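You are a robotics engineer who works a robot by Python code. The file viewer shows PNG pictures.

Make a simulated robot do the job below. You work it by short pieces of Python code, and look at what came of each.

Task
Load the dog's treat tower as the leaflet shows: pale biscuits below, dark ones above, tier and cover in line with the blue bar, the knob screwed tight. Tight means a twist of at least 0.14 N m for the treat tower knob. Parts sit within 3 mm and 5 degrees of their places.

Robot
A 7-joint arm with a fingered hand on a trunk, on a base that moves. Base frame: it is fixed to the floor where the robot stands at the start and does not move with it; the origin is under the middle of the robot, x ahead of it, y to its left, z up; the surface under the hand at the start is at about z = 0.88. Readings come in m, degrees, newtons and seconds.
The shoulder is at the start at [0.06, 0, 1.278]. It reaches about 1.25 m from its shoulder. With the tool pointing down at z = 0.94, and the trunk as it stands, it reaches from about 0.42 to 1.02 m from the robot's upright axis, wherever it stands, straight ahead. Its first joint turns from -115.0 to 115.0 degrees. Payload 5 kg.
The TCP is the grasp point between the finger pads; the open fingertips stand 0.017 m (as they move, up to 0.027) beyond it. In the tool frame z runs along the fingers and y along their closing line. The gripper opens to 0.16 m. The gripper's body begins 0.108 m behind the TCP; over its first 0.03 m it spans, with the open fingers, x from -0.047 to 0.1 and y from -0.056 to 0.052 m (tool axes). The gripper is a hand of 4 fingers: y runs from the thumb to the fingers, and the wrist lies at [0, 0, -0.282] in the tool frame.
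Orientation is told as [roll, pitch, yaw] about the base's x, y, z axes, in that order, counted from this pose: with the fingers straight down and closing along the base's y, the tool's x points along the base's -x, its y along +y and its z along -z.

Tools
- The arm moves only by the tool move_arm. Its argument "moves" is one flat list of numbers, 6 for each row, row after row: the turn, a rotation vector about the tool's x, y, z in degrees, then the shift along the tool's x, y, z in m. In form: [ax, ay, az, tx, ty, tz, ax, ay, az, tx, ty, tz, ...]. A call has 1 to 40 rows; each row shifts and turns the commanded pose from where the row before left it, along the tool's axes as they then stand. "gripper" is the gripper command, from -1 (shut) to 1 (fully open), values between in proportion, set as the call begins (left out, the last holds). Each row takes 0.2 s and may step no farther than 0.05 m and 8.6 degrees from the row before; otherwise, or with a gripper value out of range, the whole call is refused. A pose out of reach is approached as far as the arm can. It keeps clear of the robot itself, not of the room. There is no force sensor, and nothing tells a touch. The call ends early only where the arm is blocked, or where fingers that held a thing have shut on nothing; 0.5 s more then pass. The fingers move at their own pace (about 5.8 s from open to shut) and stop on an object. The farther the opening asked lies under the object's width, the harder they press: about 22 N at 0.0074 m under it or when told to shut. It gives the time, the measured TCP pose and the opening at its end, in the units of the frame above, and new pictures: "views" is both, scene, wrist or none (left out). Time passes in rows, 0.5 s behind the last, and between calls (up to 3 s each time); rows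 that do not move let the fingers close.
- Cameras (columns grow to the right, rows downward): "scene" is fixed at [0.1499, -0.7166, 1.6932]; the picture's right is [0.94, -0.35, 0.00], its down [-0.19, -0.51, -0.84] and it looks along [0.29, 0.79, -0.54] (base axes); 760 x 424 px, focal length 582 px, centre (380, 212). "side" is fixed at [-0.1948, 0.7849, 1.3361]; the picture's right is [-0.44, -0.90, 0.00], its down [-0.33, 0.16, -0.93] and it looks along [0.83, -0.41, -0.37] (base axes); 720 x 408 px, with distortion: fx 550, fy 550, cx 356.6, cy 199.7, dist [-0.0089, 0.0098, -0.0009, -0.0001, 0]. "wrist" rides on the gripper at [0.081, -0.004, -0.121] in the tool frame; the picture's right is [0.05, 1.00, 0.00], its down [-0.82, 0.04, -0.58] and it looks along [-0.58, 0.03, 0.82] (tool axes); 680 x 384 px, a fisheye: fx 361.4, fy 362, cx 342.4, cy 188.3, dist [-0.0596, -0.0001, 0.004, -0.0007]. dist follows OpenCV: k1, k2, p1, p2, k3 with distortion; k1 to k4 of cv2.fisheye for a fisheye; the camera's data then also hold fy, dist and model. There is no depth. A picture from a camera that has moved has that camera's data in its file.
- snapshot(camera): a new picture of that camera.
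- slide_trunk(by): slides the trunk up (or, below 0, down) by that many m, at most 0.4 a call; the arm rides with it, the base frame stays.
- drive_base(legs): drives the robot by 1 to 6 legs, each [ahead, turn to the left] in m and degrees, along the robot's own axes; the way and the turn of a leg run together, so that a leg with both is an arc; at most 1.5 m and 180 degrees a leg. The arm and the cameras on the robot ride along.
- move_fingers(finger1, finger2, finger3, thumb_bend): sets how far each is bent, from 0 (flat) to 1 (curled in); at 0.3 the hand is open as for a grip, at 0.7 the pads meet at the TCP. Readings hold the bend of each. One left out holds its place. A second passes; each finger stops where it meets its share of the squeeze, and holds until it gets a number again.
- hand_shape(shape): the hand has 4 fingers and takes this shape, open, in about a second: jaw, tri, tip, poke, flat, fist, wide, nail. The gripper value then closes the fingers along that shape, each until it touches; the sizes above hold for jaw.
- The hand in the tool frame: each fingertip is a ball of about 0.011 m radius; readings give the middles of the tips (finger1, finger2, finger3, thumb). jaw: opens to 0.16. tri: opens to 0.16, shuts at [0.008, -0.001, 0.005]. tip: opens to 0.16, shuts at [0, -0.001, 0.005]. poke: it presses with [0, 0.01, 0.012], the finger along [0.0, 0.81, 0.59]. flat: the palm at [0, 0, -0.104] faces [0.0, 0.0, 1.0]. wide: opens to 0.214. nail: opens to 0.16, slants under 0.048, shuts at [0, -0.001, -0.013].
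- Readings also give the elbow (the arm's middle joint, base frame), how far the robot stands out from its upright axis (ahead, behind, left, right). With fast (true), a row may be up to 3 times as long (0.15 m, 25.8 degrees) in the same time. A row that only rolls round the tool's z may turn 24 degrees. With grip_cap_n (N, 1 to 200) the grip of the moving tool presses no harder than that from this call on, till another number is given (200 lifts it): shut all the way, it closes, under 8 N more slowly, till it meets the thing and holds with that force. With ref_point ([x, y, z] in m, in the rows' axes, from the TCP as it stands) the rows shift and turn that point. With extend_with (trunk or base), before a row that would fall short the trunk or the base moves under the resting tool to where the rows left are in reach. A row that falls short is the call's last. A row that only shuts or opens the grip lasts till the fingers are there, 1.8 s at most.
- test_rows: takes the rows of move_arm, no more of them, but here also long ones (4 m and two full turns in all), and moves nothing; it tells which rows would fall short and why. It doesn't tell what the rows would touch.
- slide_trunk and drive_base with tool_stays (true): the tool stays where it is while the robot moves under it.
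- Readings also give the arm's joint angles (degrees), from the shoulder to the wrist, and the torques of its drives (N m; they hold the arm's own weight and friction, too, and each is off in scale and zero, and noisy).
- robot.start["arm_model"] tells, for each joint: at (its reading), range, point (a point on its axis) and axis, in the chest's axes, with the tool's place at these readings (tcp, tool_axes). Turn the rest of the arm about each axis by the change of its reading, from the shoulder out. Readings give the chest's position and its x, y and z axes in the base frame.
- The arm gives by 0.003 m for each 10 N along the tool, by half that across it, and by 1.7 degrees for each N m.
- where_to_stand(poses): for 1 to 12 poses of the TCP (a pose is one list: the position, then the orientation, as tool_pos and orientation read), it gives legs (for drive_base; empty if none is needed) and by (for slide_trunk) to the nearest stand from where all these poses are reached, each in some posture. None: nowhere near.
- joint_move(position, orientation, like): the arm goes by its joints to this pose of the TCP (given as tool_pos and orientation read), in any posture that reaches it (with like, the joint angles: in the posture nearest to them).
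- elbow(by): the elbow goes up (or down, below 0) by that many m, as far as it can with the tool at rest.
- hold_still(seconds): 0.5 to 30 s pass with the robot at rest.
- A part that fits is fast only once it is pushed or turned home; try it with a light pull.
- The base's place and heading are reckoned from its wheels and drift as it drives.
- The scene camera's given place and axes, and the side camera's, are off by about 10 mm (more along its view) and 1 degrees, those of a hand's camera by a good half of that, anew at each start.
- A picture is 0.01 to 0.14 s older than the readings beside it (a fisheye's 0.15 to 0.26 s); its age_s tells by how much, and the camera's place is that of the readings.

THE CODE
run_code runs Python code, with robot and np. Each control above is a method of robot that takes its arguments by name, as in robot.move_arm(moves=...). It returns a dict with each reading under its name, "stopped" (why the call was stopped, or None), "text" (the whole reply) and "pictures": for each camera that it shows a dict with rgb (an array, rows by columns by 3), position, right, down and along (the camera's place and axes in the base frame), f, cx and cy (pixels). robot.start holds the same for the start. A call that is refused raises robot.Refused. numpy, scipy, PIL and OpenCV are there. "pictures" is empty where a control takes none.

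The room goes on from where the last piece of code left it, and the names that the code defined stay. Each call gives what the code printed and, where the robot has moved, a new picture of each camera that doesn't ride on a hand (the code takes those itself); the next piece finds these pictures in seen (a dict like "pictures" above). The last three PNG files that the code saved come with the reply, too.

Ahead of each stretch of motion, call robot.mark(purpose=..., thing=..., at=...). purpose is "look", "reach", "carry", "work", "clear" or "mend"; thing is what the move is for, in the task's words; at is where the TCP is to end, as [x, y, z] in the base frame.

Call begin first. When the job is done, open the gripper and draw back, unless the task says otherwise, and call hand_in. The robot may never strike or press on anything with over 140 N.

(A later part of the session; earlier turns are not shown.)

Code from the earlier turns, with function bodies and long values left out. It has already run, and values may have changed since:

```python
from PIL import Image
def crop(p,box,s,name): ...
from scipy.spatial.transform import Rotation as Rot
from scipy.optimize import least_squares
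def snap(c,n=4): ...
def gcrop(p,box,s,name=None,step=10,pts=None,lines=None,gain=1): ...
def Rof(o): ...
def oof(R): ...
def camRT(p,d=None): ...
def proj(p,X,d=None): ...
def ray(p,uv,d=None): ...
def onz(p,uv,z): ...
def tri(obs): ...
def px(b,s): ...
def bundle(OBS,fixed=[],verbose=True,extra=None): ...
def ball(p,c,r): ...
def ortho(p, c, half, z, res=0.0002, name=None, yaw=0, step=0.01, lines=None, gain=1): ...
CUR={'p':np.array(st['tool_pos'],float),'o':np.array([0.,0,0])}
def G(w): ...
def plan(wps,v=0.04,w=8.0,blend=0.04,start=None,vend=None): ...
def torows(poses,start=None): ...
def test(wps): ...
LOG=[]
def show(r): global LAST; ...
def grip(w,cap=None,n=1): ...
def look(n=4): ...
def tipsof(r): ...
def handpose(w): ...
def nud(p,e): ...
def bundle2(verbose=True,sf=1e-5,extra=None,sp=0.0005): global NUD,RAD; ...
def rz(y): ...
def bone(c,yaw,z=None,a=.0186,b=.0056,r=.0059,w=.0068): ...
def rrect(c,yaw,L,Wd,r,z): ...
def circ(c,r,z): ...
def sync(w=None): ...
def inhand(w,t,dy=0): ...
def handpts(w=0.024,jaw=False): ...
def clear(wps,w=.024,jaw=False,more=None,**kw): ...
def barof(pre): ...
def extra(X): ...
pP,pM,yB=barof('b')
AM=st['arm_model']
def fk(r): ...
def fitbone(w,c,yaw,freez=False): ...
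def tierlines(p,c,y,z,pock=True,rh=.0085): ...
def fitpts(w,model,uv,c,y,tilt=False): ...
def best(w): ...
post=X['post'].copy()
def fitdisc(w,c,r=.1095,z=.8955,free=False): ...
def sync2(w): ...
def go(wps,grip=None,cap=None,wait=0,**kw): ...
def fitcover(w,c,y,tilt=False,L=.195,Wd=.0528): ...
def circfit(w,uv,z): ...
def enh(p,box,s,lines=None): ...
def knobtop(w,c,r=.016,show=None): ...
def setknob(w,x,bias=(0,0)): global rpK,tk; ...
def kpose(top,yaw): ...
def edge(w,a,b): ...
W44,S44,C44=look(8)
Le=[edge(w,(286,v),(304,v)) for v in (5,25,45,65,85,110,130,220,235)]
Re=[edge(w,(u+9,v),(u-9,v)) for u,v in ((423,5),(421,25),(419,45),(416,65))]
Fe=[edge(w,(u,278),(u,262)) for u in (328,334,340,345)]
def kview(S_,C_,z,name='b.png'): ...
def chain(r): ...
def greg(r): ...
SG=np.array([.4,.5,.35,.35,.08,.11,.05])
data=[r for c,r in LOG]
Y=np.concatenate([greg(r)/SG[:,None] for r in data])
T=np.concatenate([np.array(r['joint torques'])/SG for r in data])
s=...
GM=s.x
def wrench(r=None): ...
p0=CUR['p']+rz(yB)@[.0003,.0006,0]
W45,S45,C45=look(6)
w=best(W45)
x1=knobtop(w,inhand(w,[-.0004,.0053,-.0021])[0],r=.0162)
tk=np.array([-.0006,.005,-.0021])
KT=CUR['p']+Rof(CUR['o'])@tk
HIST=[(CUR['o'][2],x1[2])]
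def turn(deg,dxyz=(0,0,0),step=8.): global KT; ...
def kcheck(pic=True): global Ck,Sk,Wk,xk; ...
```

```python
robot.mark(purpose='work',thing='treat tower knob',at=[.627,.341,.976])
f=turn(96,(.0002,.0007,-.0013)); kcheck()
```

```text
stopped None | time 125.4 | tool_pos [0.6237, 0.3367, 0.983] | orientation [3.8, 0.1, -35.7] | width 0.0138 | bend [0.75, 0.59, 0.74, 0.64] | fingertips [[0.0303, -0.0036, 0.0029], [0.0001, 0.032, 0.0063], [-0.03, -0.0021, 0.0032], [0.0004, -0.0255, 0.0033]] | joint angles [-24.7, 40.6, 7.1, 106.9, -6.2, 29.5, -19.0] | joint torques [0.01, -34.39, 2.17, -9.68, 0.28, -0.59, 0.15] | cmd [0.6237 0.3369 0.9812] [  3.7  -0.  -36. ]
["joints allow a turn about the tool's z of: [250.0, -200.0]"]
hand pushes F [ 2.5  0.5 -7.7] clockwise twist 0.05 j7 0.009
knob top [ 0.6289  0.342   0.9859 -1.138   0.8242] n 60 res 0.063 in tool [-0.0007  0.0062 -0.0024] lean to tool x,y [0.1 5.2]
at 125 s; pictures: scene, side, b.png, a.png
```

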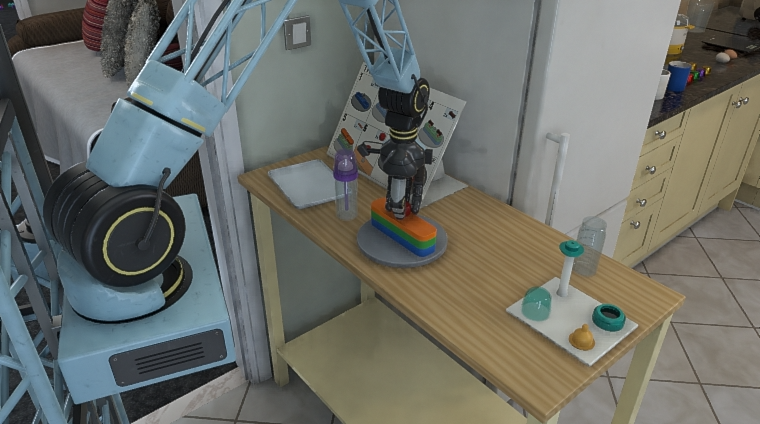

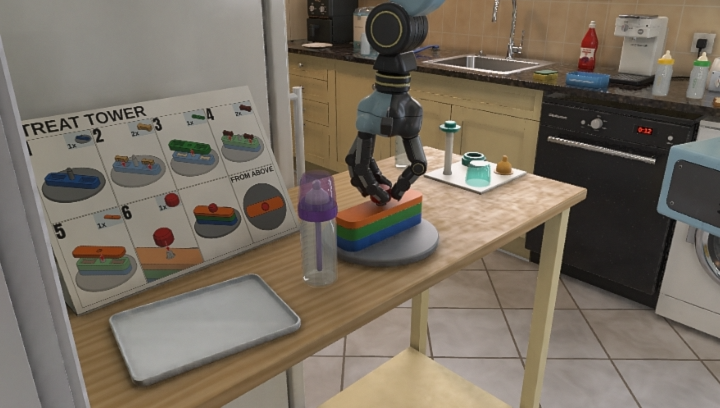

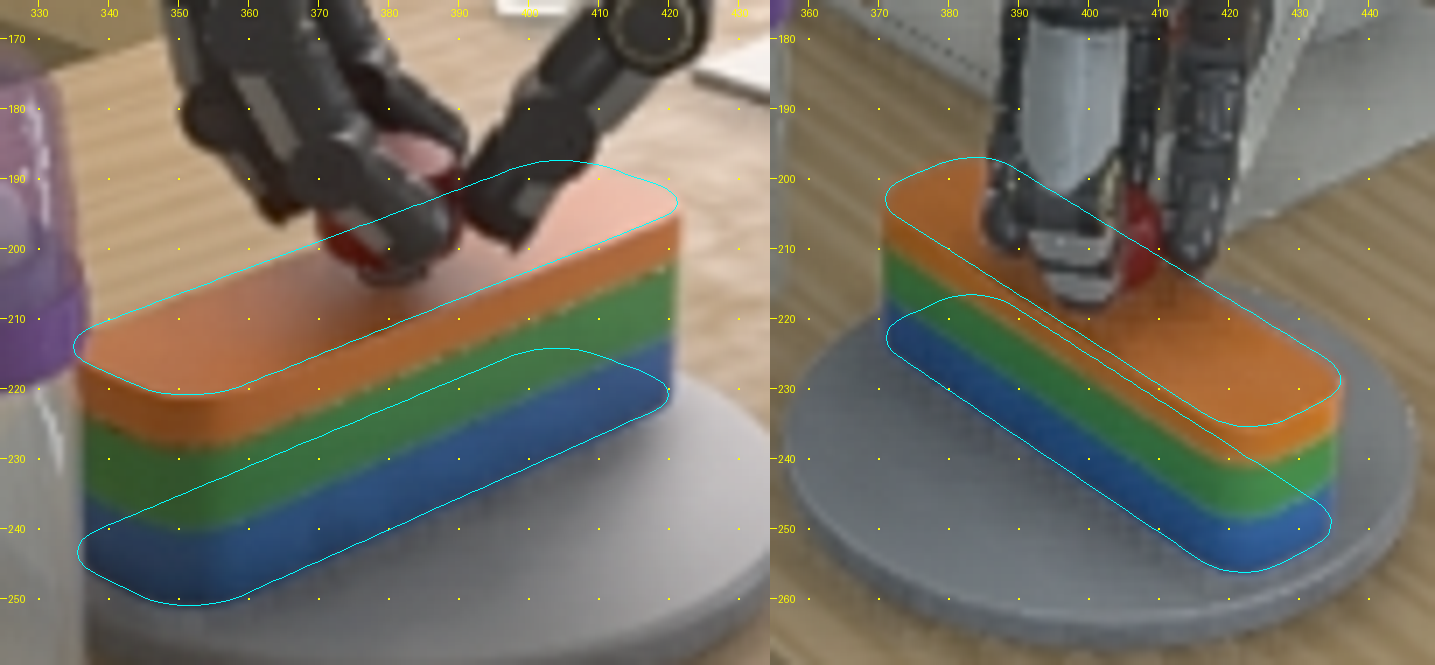

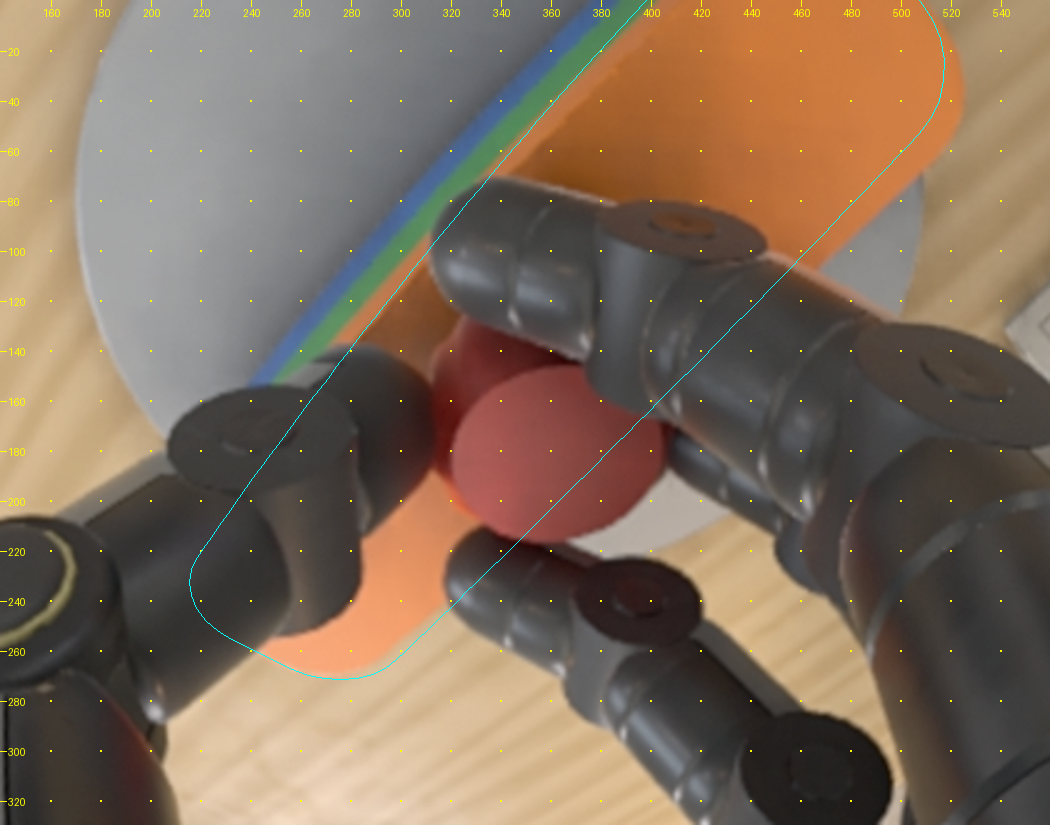

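```python
f=turn(104,(-.0005,0,-.0004)); kcheck(False)
if -f[3]<.13 and f[2]>-12:
    f=turn(112,(0,0,-.0005 if f[2]<-5 else -.001))
kcheck()
Image.fromarray(np.hstack([np.array(gcrop(p,(360,175,400,215),18,step=5,gain=1.7)) for p in (S45,Sk)])).save('c.png')
print(HIST)
```

```text
stopped None | time 128.4 | tool_pos [0.6242, 0.3443, 0.9816] | orientation [3.3, 0.0, -139.7] | width 0.0153 | bend [0.75, 0.59, 0.75, 0.63] | fingertips [[0.0303, -0.0036, 0.0029], [0.0001, 0.032, 0.0063], [-0.0301, -0.0025, 0.0026], [0.0004, -0.0255, 0.0033]] | joint angles [-50.2, 44.2, -23.2, 104.0, 22.1, 35.7, 64.7] | joint torques [-0.07, -35.82, -3.48, -8.73, 0.27, -0.29, 0.08] | cmd [0.6239 0.3446 0.9808] [   3.7   -0.  -140. ]
["joints allow a turn about the tool's z of: [140.0, -300.0]"]
hand pushes F [ 0.5 -0.5 -5.9] clockwise twist -0.024 j7 -0.06
knob top [0.6286 0.3402 0.9851 1.3237 0.1633] n 61 res 0.057 in tool [-0.0004  0.0059 -0.003 ] lean to tool x,y [-0.6  4.5]
stopped None | time 131.5 | tool_pos [0.6325, 0.342, 0.983] | orientation [3.4, 0.0, 108.0] | width 0.0154 | bend [0.75, 0.59, 0.75, 0.63] | fingertips [[0.0303, -0.0036, 0.0029], [0.0001, 0.032, 0.0063], [-0.0301, -0.0025, 0.0026], [0.0004, -0.0255, 0.0033]] | joint angles [-63.0, 54.5, -46.6, 100.0, 49.4, 52.5, 155.5] | joint torques [-0.88, -37.47, -8.59, -8.25, 0.35, -0.29, 0.11] | cmd [0.6313 0.3415 0.9803] [   3.7   -0.  -252. ]
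["joints allow a turn about the tool's z of: [30.0, -360.0]"]
hand pushes F [-0.1  0.6 -5. ] clockwise twist -0.021 j7 -0.031
knob top [ 0.627   0.3413  0.985  -0.017  -1.3739] n 62 res 0.077 in tool [-0.0009  0.0057 -0.0024] lean to tool x,y [-0.4  4.8]
[(np.float64(108.0), np.float64(0.9859683538800872)), (np.float64(60.0), np.float64(0.9855224118941195)), (np.float64(-36.0), np.float64(0.985935869668542)), (np.float64(-140.0), np.float64(0.9851054810041666)), (np.float64(-252.0), np.float64(0.9849607608102302))]
at 131 s; pictures: scene, side, b.png, a.png, c.png
```

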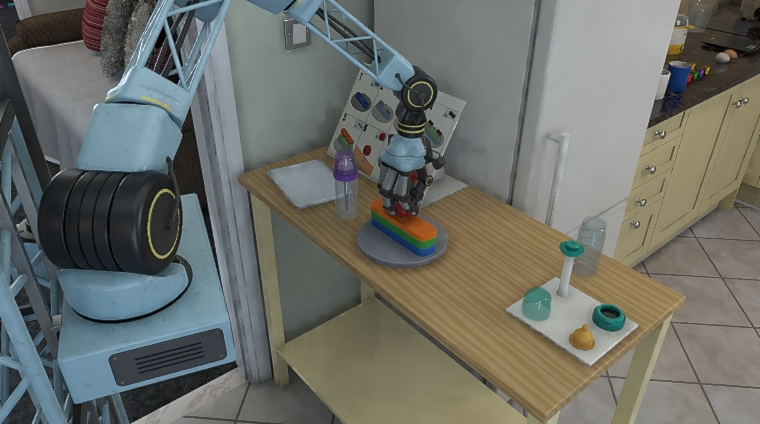

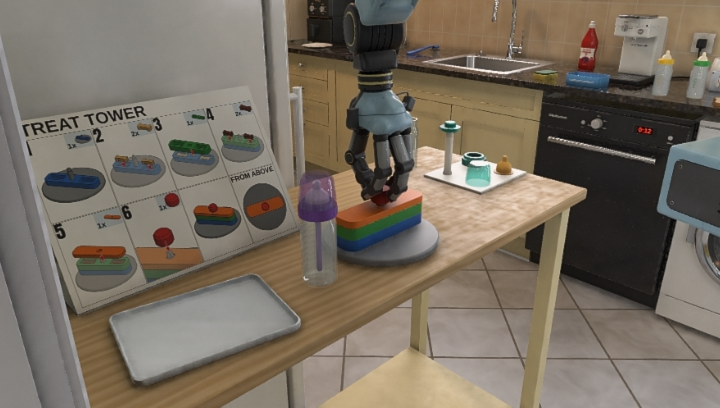

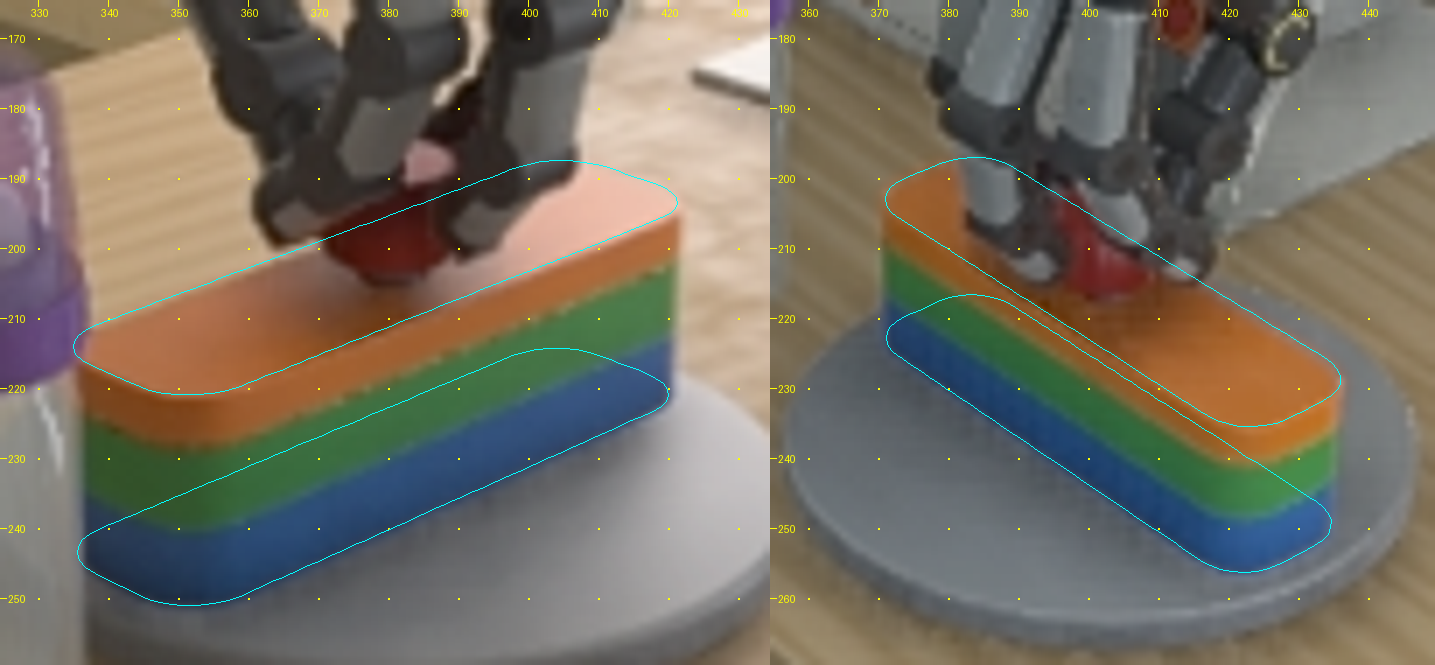

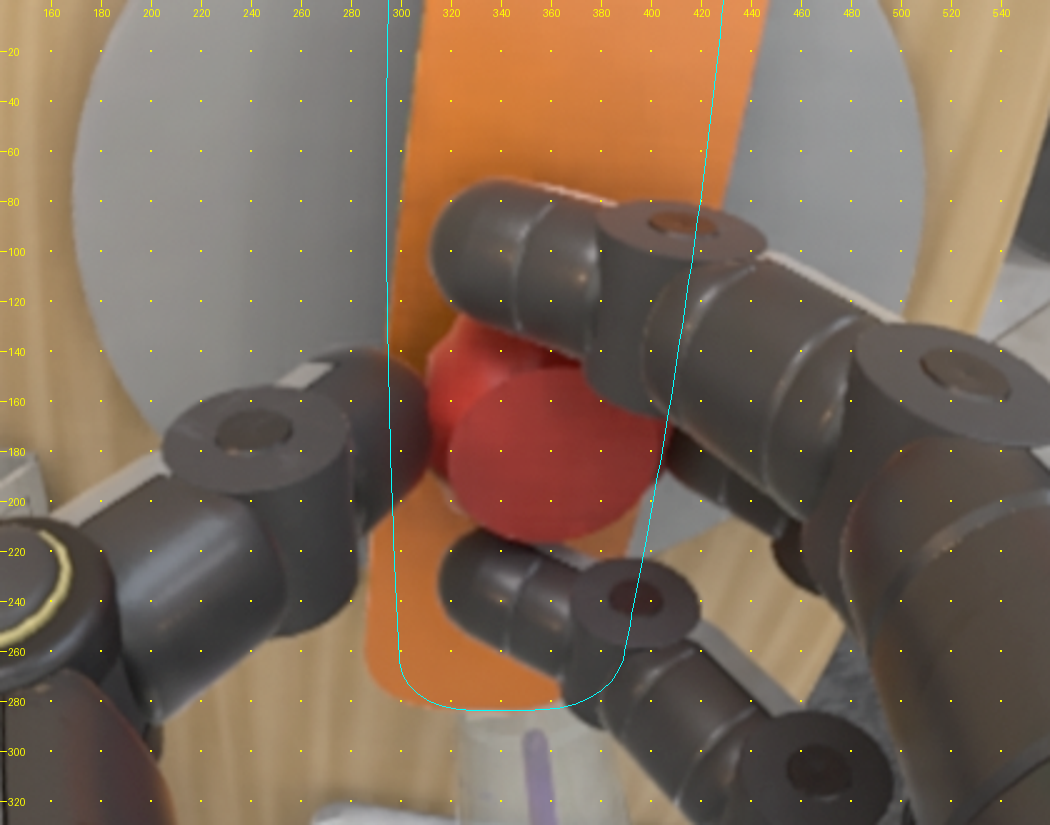

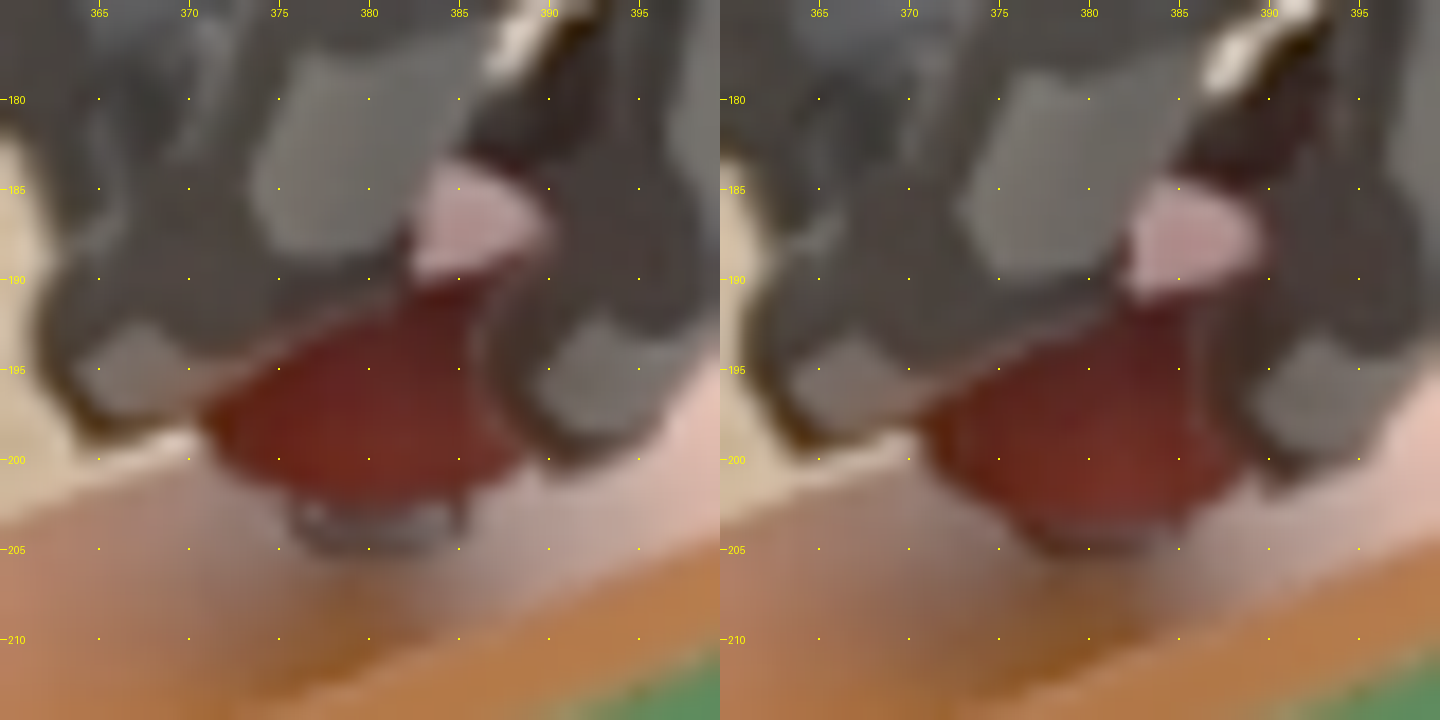

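```python
S46=Sk
robot.mark(purpose='reach',thing='treat tower knob',at=[.627,.341,.982])
show(robot.move_fingers(finger1=.55,finger2=.54,finger3=.55,thumb_bend=.55)); wrench()
ft=np.array(LAST['fingertips'])
kcheck()
```

```text
stopped None | time 132.7 | tool_pos [0.6323, 0.3438, 0.9804] | orientation [3.5, 0.0, 108.0] | width 0.0426 | bend [0.72, 0.54, 0.71, 0.55] | fingertips [[0.03, 0.0082, 0.0026], [0.0, 0.0419, 0.0071], [-0.0306, 0.0099, 0.0034], [0.001, -0.0413, 0.0046]] | joint angles [-62.9, 54.7, -46.5, 99.9, 49.4, 52.5, 155.5] | joint torques [-0.72, -40.73, -9.61, -8.68, 0.3, 0.04, 0.0] | cmd [0.6313 0.3415 0.9803] [   3.7   -0.  -252. ]
hand pushes F [-1.   0.6  0.1] clockwise twist -0.102 j7 -0.141
knob top [ 0.6267  0.3419  0.984   0.3964 -0.682 ] n 69 res 0.081 in tool [-0.0006  0.0062 -0.0039] lean to tool x,y [0.2 4.3]
at 133 s; pictures: scene, side, b.png, a.png
```

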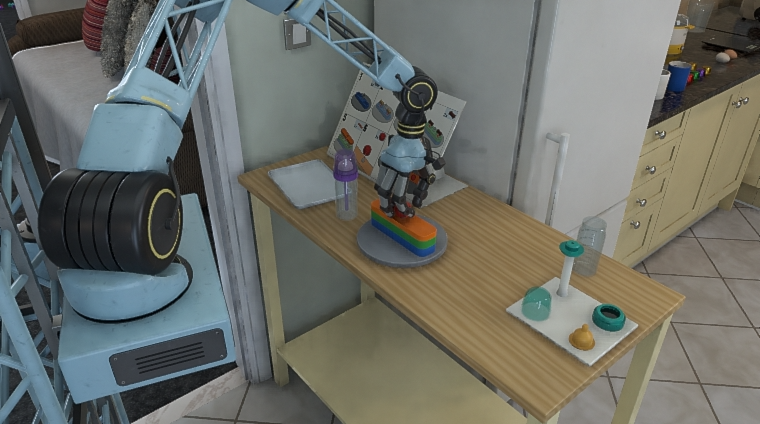

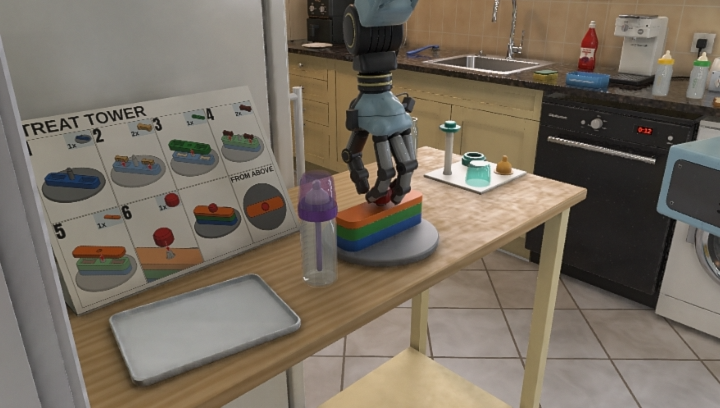

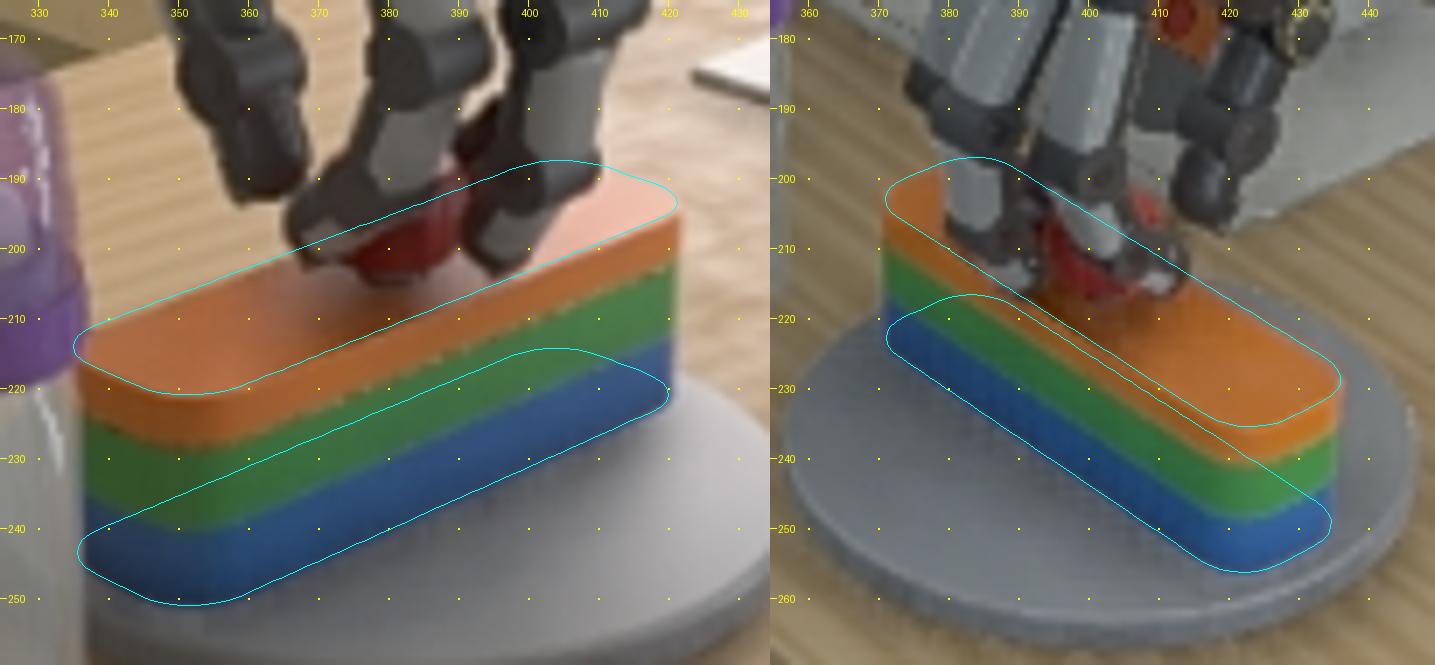

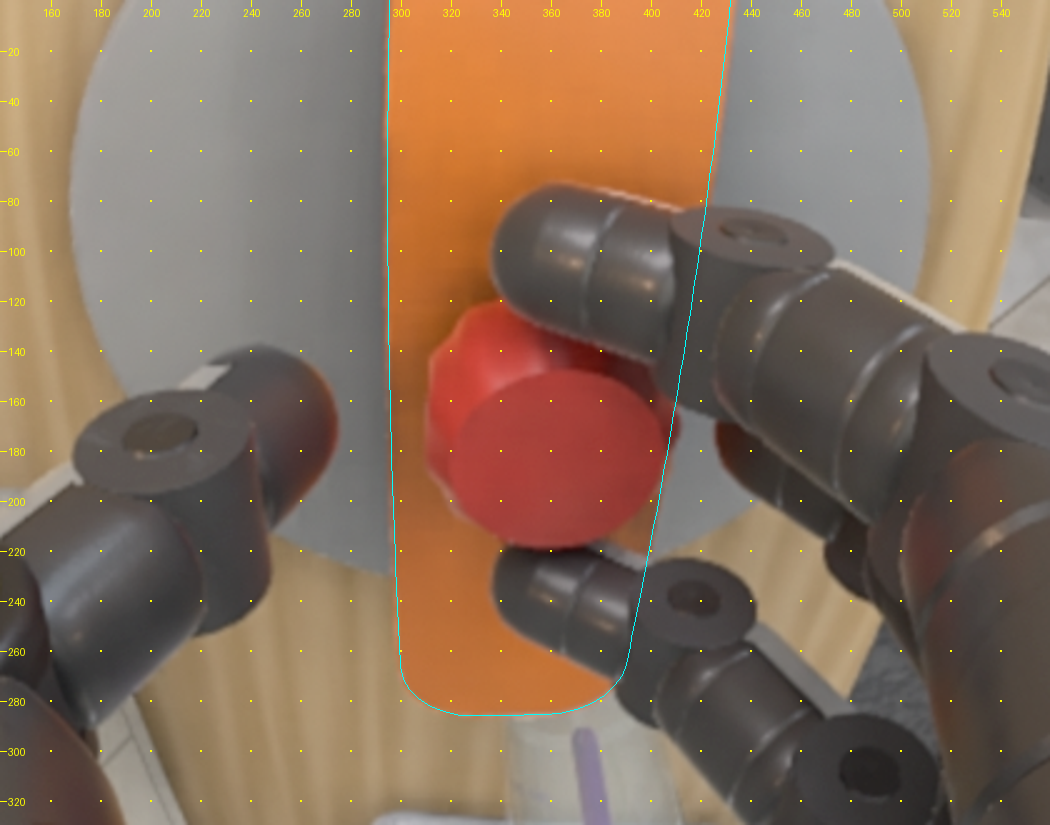

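```python
show(robot.move_fingers(finger1=.55,finger3=.55)); wrench()
```

```text
stopped None | time 134.0 | tool_pos [0.6322, 0.3439, 0.9804] | orientation [3.5, 0.0, 108.0] | width 0.0647 | bend [0.59, 0.54, 0.58, 0.55] | fingertips [[0.0299, 0.0326, 0.0058], [0.0, 0.0419, 0.0071], [-0.0307, 0.0336, 0.0057], [0.0001, -0.0421, 0.0044]] | joint angles [-63.0, 54.7, -46.5, 99.9, 49.4, 52.5, 155.5] | joint torques [-0.55, -40.32, -9.31, -8.98, 0.16, 0.07, 0.13] | cmd [0.6313 0.3415 0.9803] [   3.7   -0.  -252. ]
hand pushes F [-1.2  0.2 -0.1] clockwise twist -0.013 j7 -0.011
at 134 s; pictures: scene, side
```

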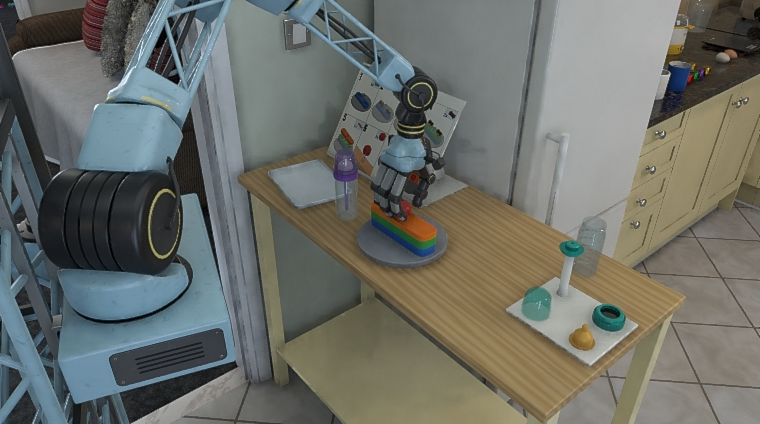

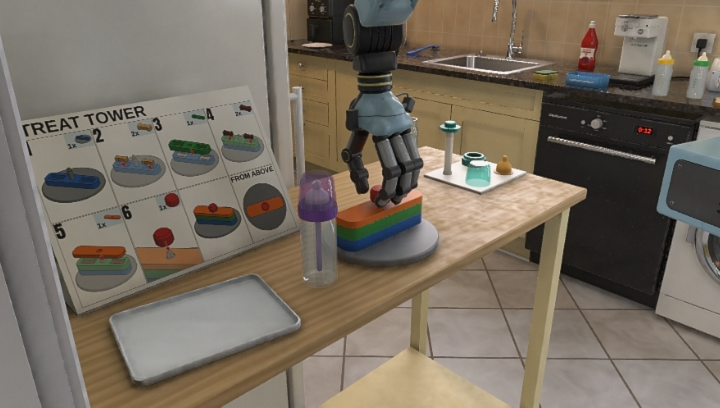

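```python
AX=np.array([.6263,.3404])
def rollto(yaw,p,step=22.,ease=(8,15),wait=0):
    y0=CUR['o'][2]; D=abs(yaw-y0); n=1
    while True:
        sp=np.array([min([step]+[e for j,e in enumerate(ease) if j==i or j==n-1-i]) for i in range(n)])
        if sp.sum()>=D: break
        n+=1
    s=np.cumsum(sp)/sp.sum(); p=np.array(p); p0=CUR['p']
    poses=np.array([np.r_[p0+(p-p0)*[min(1,4*a),min(1,4*a),a],0,0,y0+(yaw-y0)*a] for a in s])
    return poses
def run(poses,wait=0):
    r=robot.move_arm(moves=torows(poses)+[0.]*6*wait)
    CUR['p']=poses[-1][:3].copy(); CUR['o']=poses[-1][3:].copy(); show(r); print([l for l in r['text'].split('\n') if 'allow' in l])
    if r['stopped']: raise RuntimeError(r['stopped'])
    return wrench()
old=dict(CUR); first=np.r_[AX,.9825,0,0,-245.]
CUR['p']=first[:3].copy(); CUR['o']=first[3:].copy(); ps=np.r_[[first],rollto(120,np.r_[AX,.9822])]; CUR.update(old)
t=robot.test_rows(moves=torows(ps))['text']; print(t)
if 'every row' in t:
    run(ps,wait=1)
    w=best(look(4)[0]); xk=knobtop(w,np.r_[post[:2],.984],r=.0162)
    gcrop(w,(240,60,460,270),4,'a.png',gain=1.3,lines=[proj(w,circ(handpose(w)[1],.0162,xk[2]))])
```

```text
every row is in reach
fingertips at the last pose, as now bent (base frame): [[0.615, 0.299, 0.977], [0.591, 0.32, 0.976], [0.583, 0.35, 0.977], [0.664, 0.362, 0.979]]
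stopped None | time 138.7 | tool_pos [0.6265, 0.3402, 0.9818] | orientation [0.2, -0.1, 120.1] | width 0.0728 | bend [0.55, 0.54, 0.55, 0.55] | fingertips [[0.0299, 0.0403, 0.006], [0.0, 0.0419, 0.0071], [-0.0299, 0.0399, 0.0063], [0.0001, -0.0421, 0.0044]] | joint angles [-2.0, 49.8, 39.8, 103.4, -44.4, 44.2, -144.6] | joint torques [-2.54, -40.11, 11.7, -8.63, 0.31, -0.18, 0.13] | cmd [0.6263 0.3404 0.9822] [  0.   0. 120.]
["joints allow a turn about the tool's z of: [360.0, -40.0]"]
hand pushes F [-0.7  0.6  0.5] clockwise twist -0.047 j7 -0.005
knob top [ 0.6267  0.3401  0.9828 -0.1924  0.0917] n 63 res 0.07 in tool [-0.0001  0.0006 -0.0014] lean to tool x,y [-0.2  0.1]
at 139 s; pictures: scene, side, a.png
```

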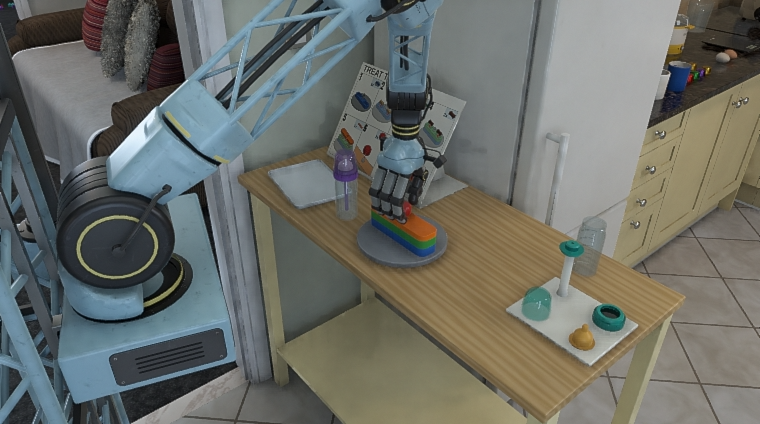

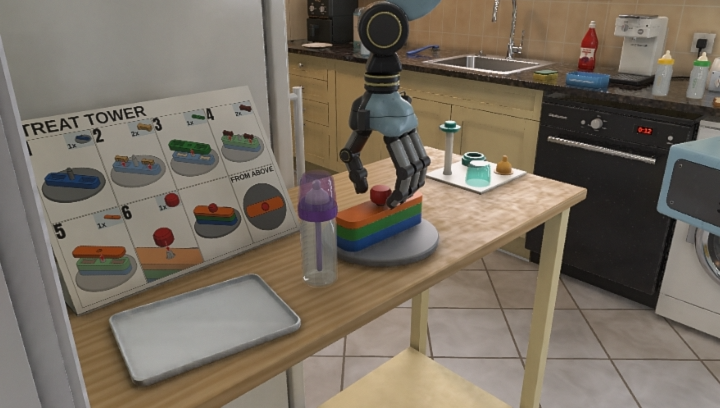

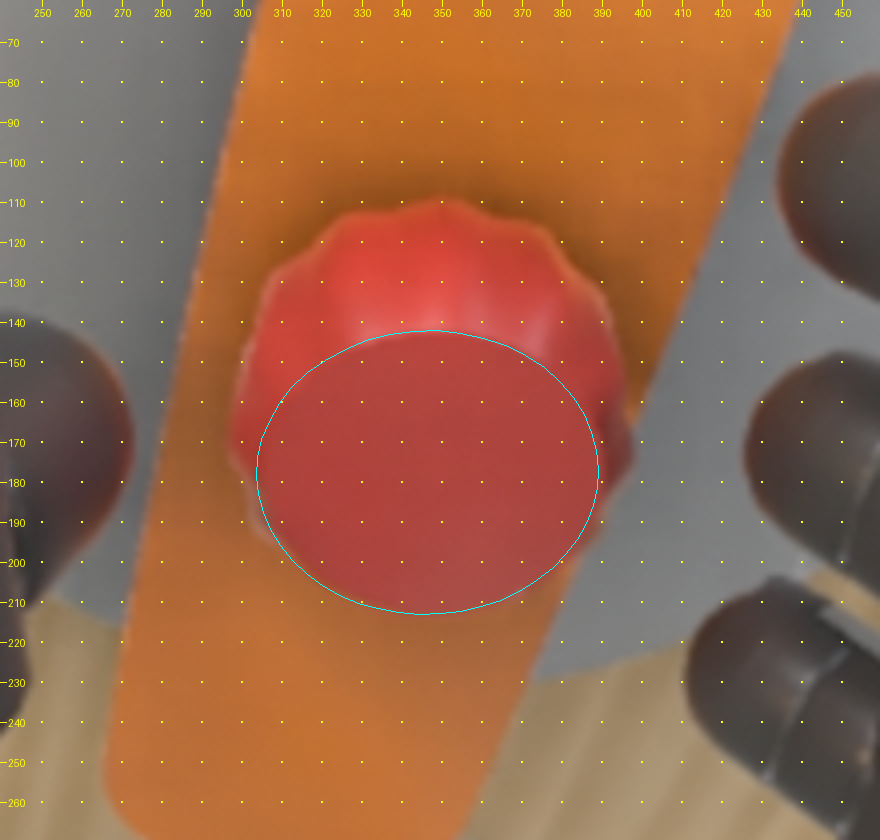

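```python
S47=snap('side',6)
robot.mark(purpose='work',thing='treat tower knob',at=[.627,.341,.980])
show(robot.move_fingers(finger2=.65,thumb_bend=.635)); f=wrench()
w=best(look(2)[0]); gcrop(w,(240,60,460,270),4,'a.png',gain=1.3)
```

```text
stopped None | time 140.0 | tool_pos [0.6298, 0.3436, 0.9837] | orientation [0.1, 0.1, 120.3] | width 0.0588 | bend [0.55, 0.6, 0.55, 0.63] | fingertips [[0.0299, 0.0403, 0.006], [0.0002, 0.0304, 0.0087], [-0.0299, 0.0399, 0.0063], [0.0001, -0.0271, 0.005]] | joint angles [-2.2, 49.8, 39.7, 103.2, -44.6, 44.1, -144.5] | joint torques [-1.18, -37.44, 10.89, -5.52, 1.22, 1.67, 0.1] | cmd [0.6263 0.3404 0.9822] [  0.   0. 120.]
hand pushes F [-6.7 -3.6  0.9] clockwise twist -0.009 j7 -0.035
at 140 s; pictures: scene, side, a.png
```

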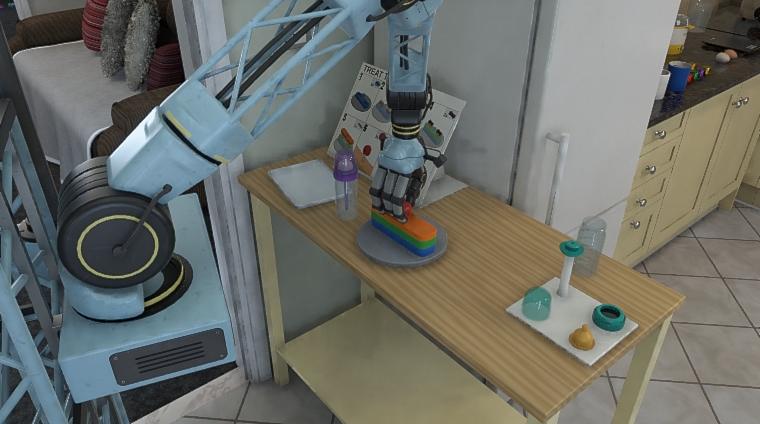

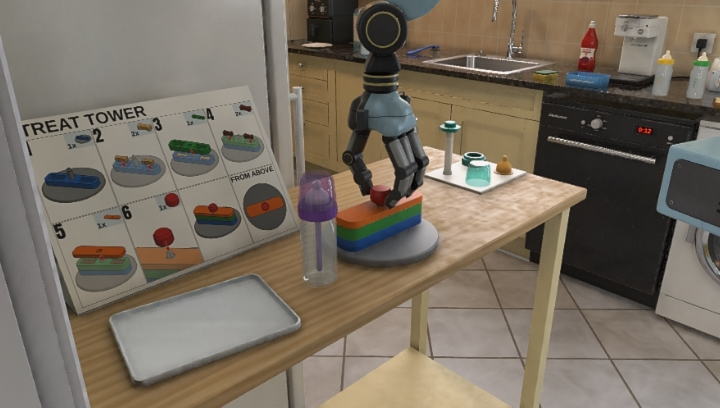

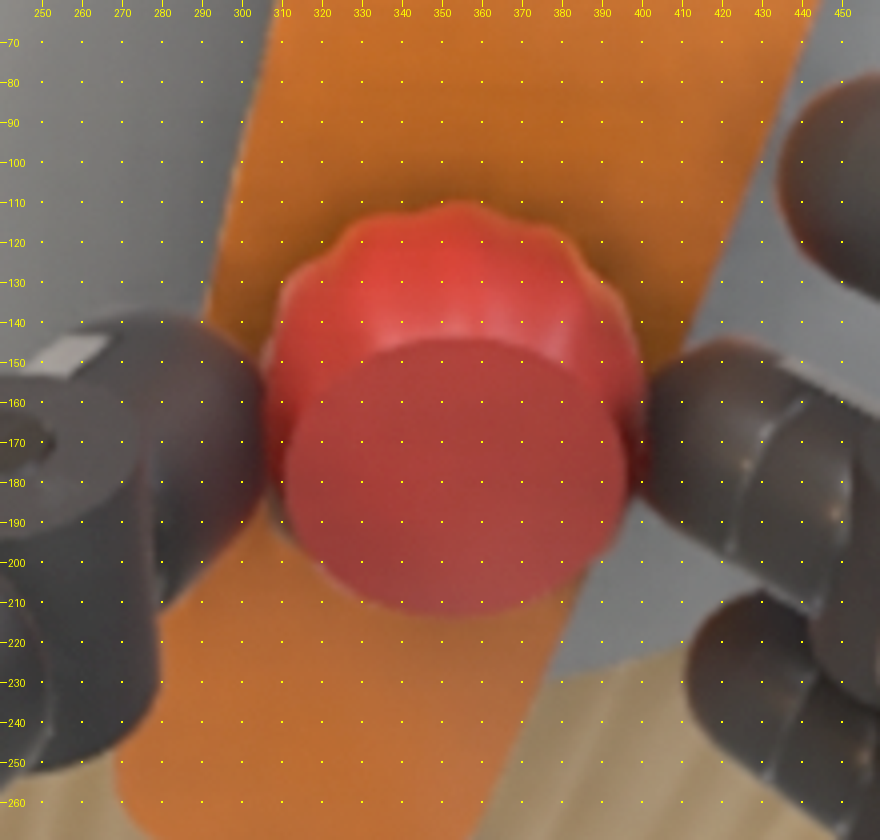

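```python
def screw(deg,ecc,dz=None,step=15.,wait=0):
    n=int(np.ceil(abs(deg)/step)); sp=np.ones(n)
    if n>3: sp=np.r_[.5,np.ones(n-1),.5]
    s=np.cumsum(sp)/sp.sum(); y0=CUR['o'][2]; z0=CUR['p'][2]
    if dz is None: dz=-.0019*deg/360
    return run(np.array([np.r_[np.r_[AX,z0+dz*a]-Rof([0,0,y0-deg*a])@[0,ecc,0],0,0,y0-deg*a] for a in s]),wait)
ECC=.0042
f=screw(120,ECC)
if np.hypot(*f[:2])<4 and abs(f[2])<5 and -f[3]<.13:
    f=screw(130,ECC)
    if np.hypot(*f[:2])<4 and abs(f[2])<5 and -f[3]<.13:
        f=screw(130,ECC,wait=1)
kcheck()
```

```text
stopped None | time 142.3 | tool_pos [0.6271, 0.3381, 0.9821] | orientation [0.2, 0.2, 0.2] | width 0.0594 | bend [0.55, 0.6, 0.55, 0.63] | fingertips [[0.0299, 0.0403, 0.006], [0.0004, 0.031, 0.008], [-0.0299, 0.0399, 0.0063], [-0.0007, -0.0275, 0.0045]] | joint angles [-21.1, 42.6, 12.7, 104.0, -14.4, 35.0, -47.8] | joint torques [1.53, -40.2, 2.41, -10.24, -0.2, 0.09, 0.12] | cmd [0.6263 0.3362 0.9816] [0. 0. 0.]
["joints allow a turn about the tool's z of: [280.0, -160.0]"]
hand pushes F [ 1.4 -3.2  0.3] clockwise twist -0.011 j7 -0.015
stopped None | time 144.7 | tool_pos [0.6252, 0.3423, 0.9814] | orientation [0.0, -0.1, -130.1] | width 0.058 | bend [0.55, 0.59, 0.55, 0.62] | fingertips [[0.0299, 0.0403, 0.006], [0.0002, 0.0321, 0.008], [-0.0299, 0.0399, 0.0063], [0.0, -0.0265, 0.0028]] | joint angles [-46.3, 43.8, -19.9, 103.6, 23.2, 36.7, 52.7] | joint torques [0.1, -39.44, -3.9, -9.06, -0.04, 0.25, 0.23] | cmd [0.6231 0.3431 0.9809] [   0.    0. -130.]
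["joints allow a turn about the tool's z of: [150.0, -290.0]"]
hand pushes F [-1.6 -2.5  0.7] clockwise twist 0.09 j7 0.095
stopped None | time 147.4 | tool_pos [0.6294, 0.3426, 0.9812] | orientation [0.4, 0.2, 100.1] | width 0.0601 | bend [0.55, 0.6, 0.55, 0.64] | fingertips [[0.0299, 0.0403, 0.006], [0.0005, 0.0299, 0.0078], [-0.0299, 0.0399, 0.0063], [-0.0005, -0.0281, 0.0061]] | joint angles [-65.1, 54.2, -48.4, 102.9, 53.2, 49.3, 160.4] | joint torques [-1.39, -39.65, -10.09, -10.03, 0.74, -0.71, 0.13] | cmd [0.6304 0.3411 0.9802] [   0.    0. -260.]
["joints allow a turn about the tool's z of: [20.0, -360.0]"]
hand pushes F [ 2.1  2.2 -1.2] clockwise twist -0.004 j7 -0.005
knob top [ 0.6265  0.3414  0.9827 -0.6156 -0.4776] n 70 res 0.07 in tool [-0.0003  0.0035 -0.0019] lean to tool x,y [-0.5  0.7]
at 147 s; pictures: scene, side, b.png, a.png
```

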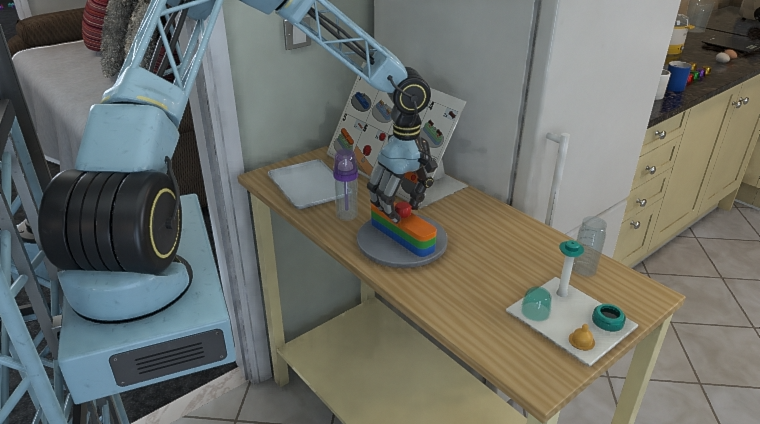

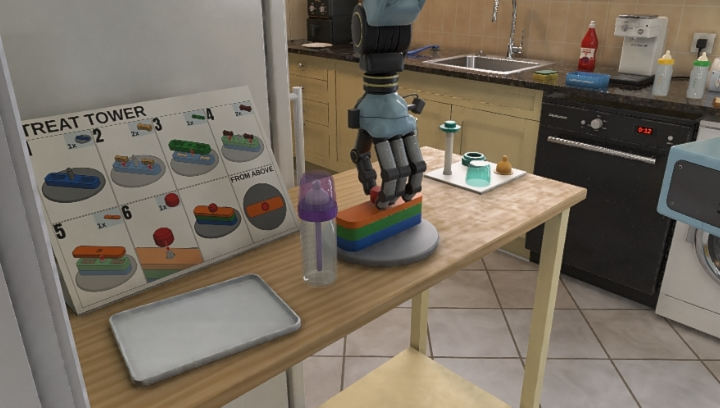

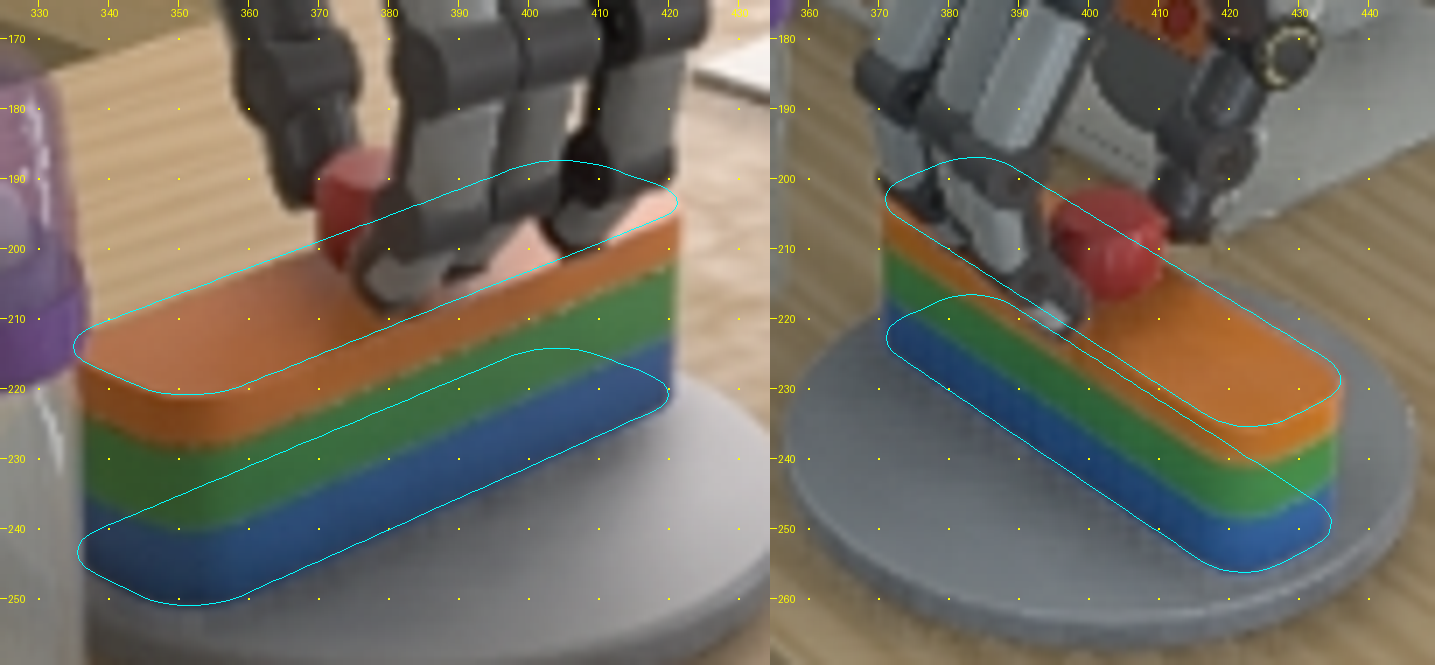

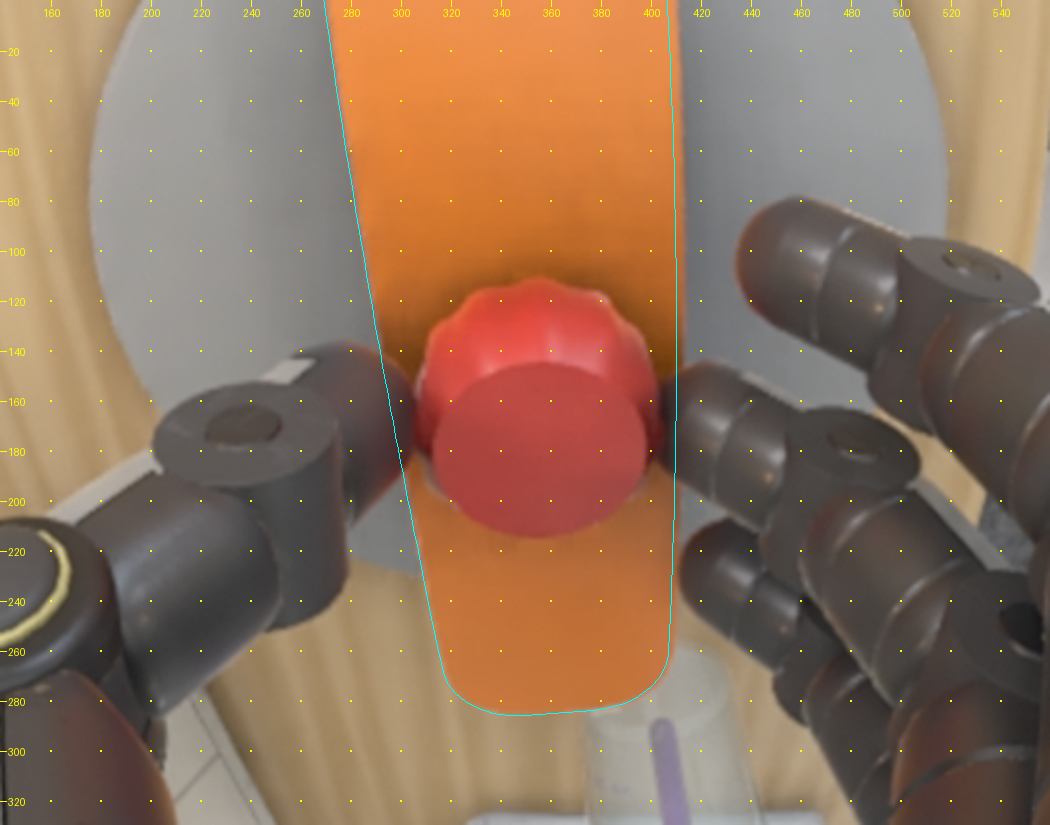

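```python
AX=AX+[-.0001,.0004]; ECC=.0032
def rewind(to=120.):
    robot.mark(purpose='reach',thing='treat tower knob',at=[AX[0],AX[1],float(CUR['p'][2])])
    show(robot.move_fingers(finger2=.545,thumb_bend=.555))
    ft=np.array(LAST['fingertips']); assert ft[1,1]>.037 and ft[3,1]<-.036
    run(rollto(to,np.r_[AX,CUR['p'][2]]-Rof([0,0,to])@[0,ECC,0],step=23.5,ease=(12,)),wait=1)
rewind()
kcheck(False); S48=snap('side',8)
Image.fromarray(np.hstack([np.array(gcrop(p,(362,178,400,213),18,step=5,gain=1.5,lines=[proj(p,circ(post,.0162,.9775)),proj(p,circ(post,.018,.953))])) for p in (S47,S48)])).save('c.png')
def ktopv(p):
    a=p['rgb'].astype(float)[:,377:384,1].mean(1); v=np.arange(186,199,.02); s=np.interp(v,np.arange(len(a)),a); lo=a[196:199].mean(); i=np.where(s>lo+.5*(a[188:191].mean()-lo))[0][-1]; return v[i]
print(ktopv(S47),ktopv(S48))
```

```text
stopped None | time 148.3 | tool_pos [0.6316, 0.3428, 0.9812] | orientation [0.2, 0.1, 100.4] | width 0.0739 | bend [0.55, 0.54, 0.55, 0.55] | fingertips [[0.0299, 0.0403, 0.006], [-0.0001, 0.0415, 0.0079], [-0.0299, 0.0399, 0.0063], [0.0, -0.043, 0.0048]] | joint angles [-65.0, 54.2, -48.3, 102.8, 53.2, 49.2, 160.1] | joint torques [-0.97, -39.69, -10.25, -7.91, 0.21, -0.27, 0.08] | cmd [0.6304 0.3411 0.9802] [   0.    0. -260.]
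stopped None | time 152.4 | tool_pos [0.6295, 0.3432, 0.9799] | orientation [-0.1, 0.1, 120.5] | width 0.0736 | bend [0.55, 0.54, 0.55, 0.55] | fingertips [[0.0299, 0.0403, 0.006], [0.0003, 0.043, 0.0061], [-0.0299, 0.0399, 0.0063], [0.0, -0.043, 0.0048]] | joint angles [-2.2, 50.0, 39.7, 103.2, -45.0, 43.9, -144.4] | joint torques [-0.55, -40.14, 10.94, -9.04, 0.41, -0.17, 0.07] | cmd [0.629  0.3424 0.9802] [  0.   0. 120.]
["joints allow a turn about the tool's z of: [360.0, -40.0]"]
hand pushes F [-0.3 -0.1  0.3] clockwise twist -0.017 j7 -0.064
knob top [ 0.6262  0.3414  0.9813 -0.2279 -1.2103] n 67 res 0.055 in tool [-0.0003  0.0035 -0.0015] lean to tool x,y [-0.7  0.9]
190.74000000000242 191.62000000000288
at 152 s; pictures: scene, side, c.png
```

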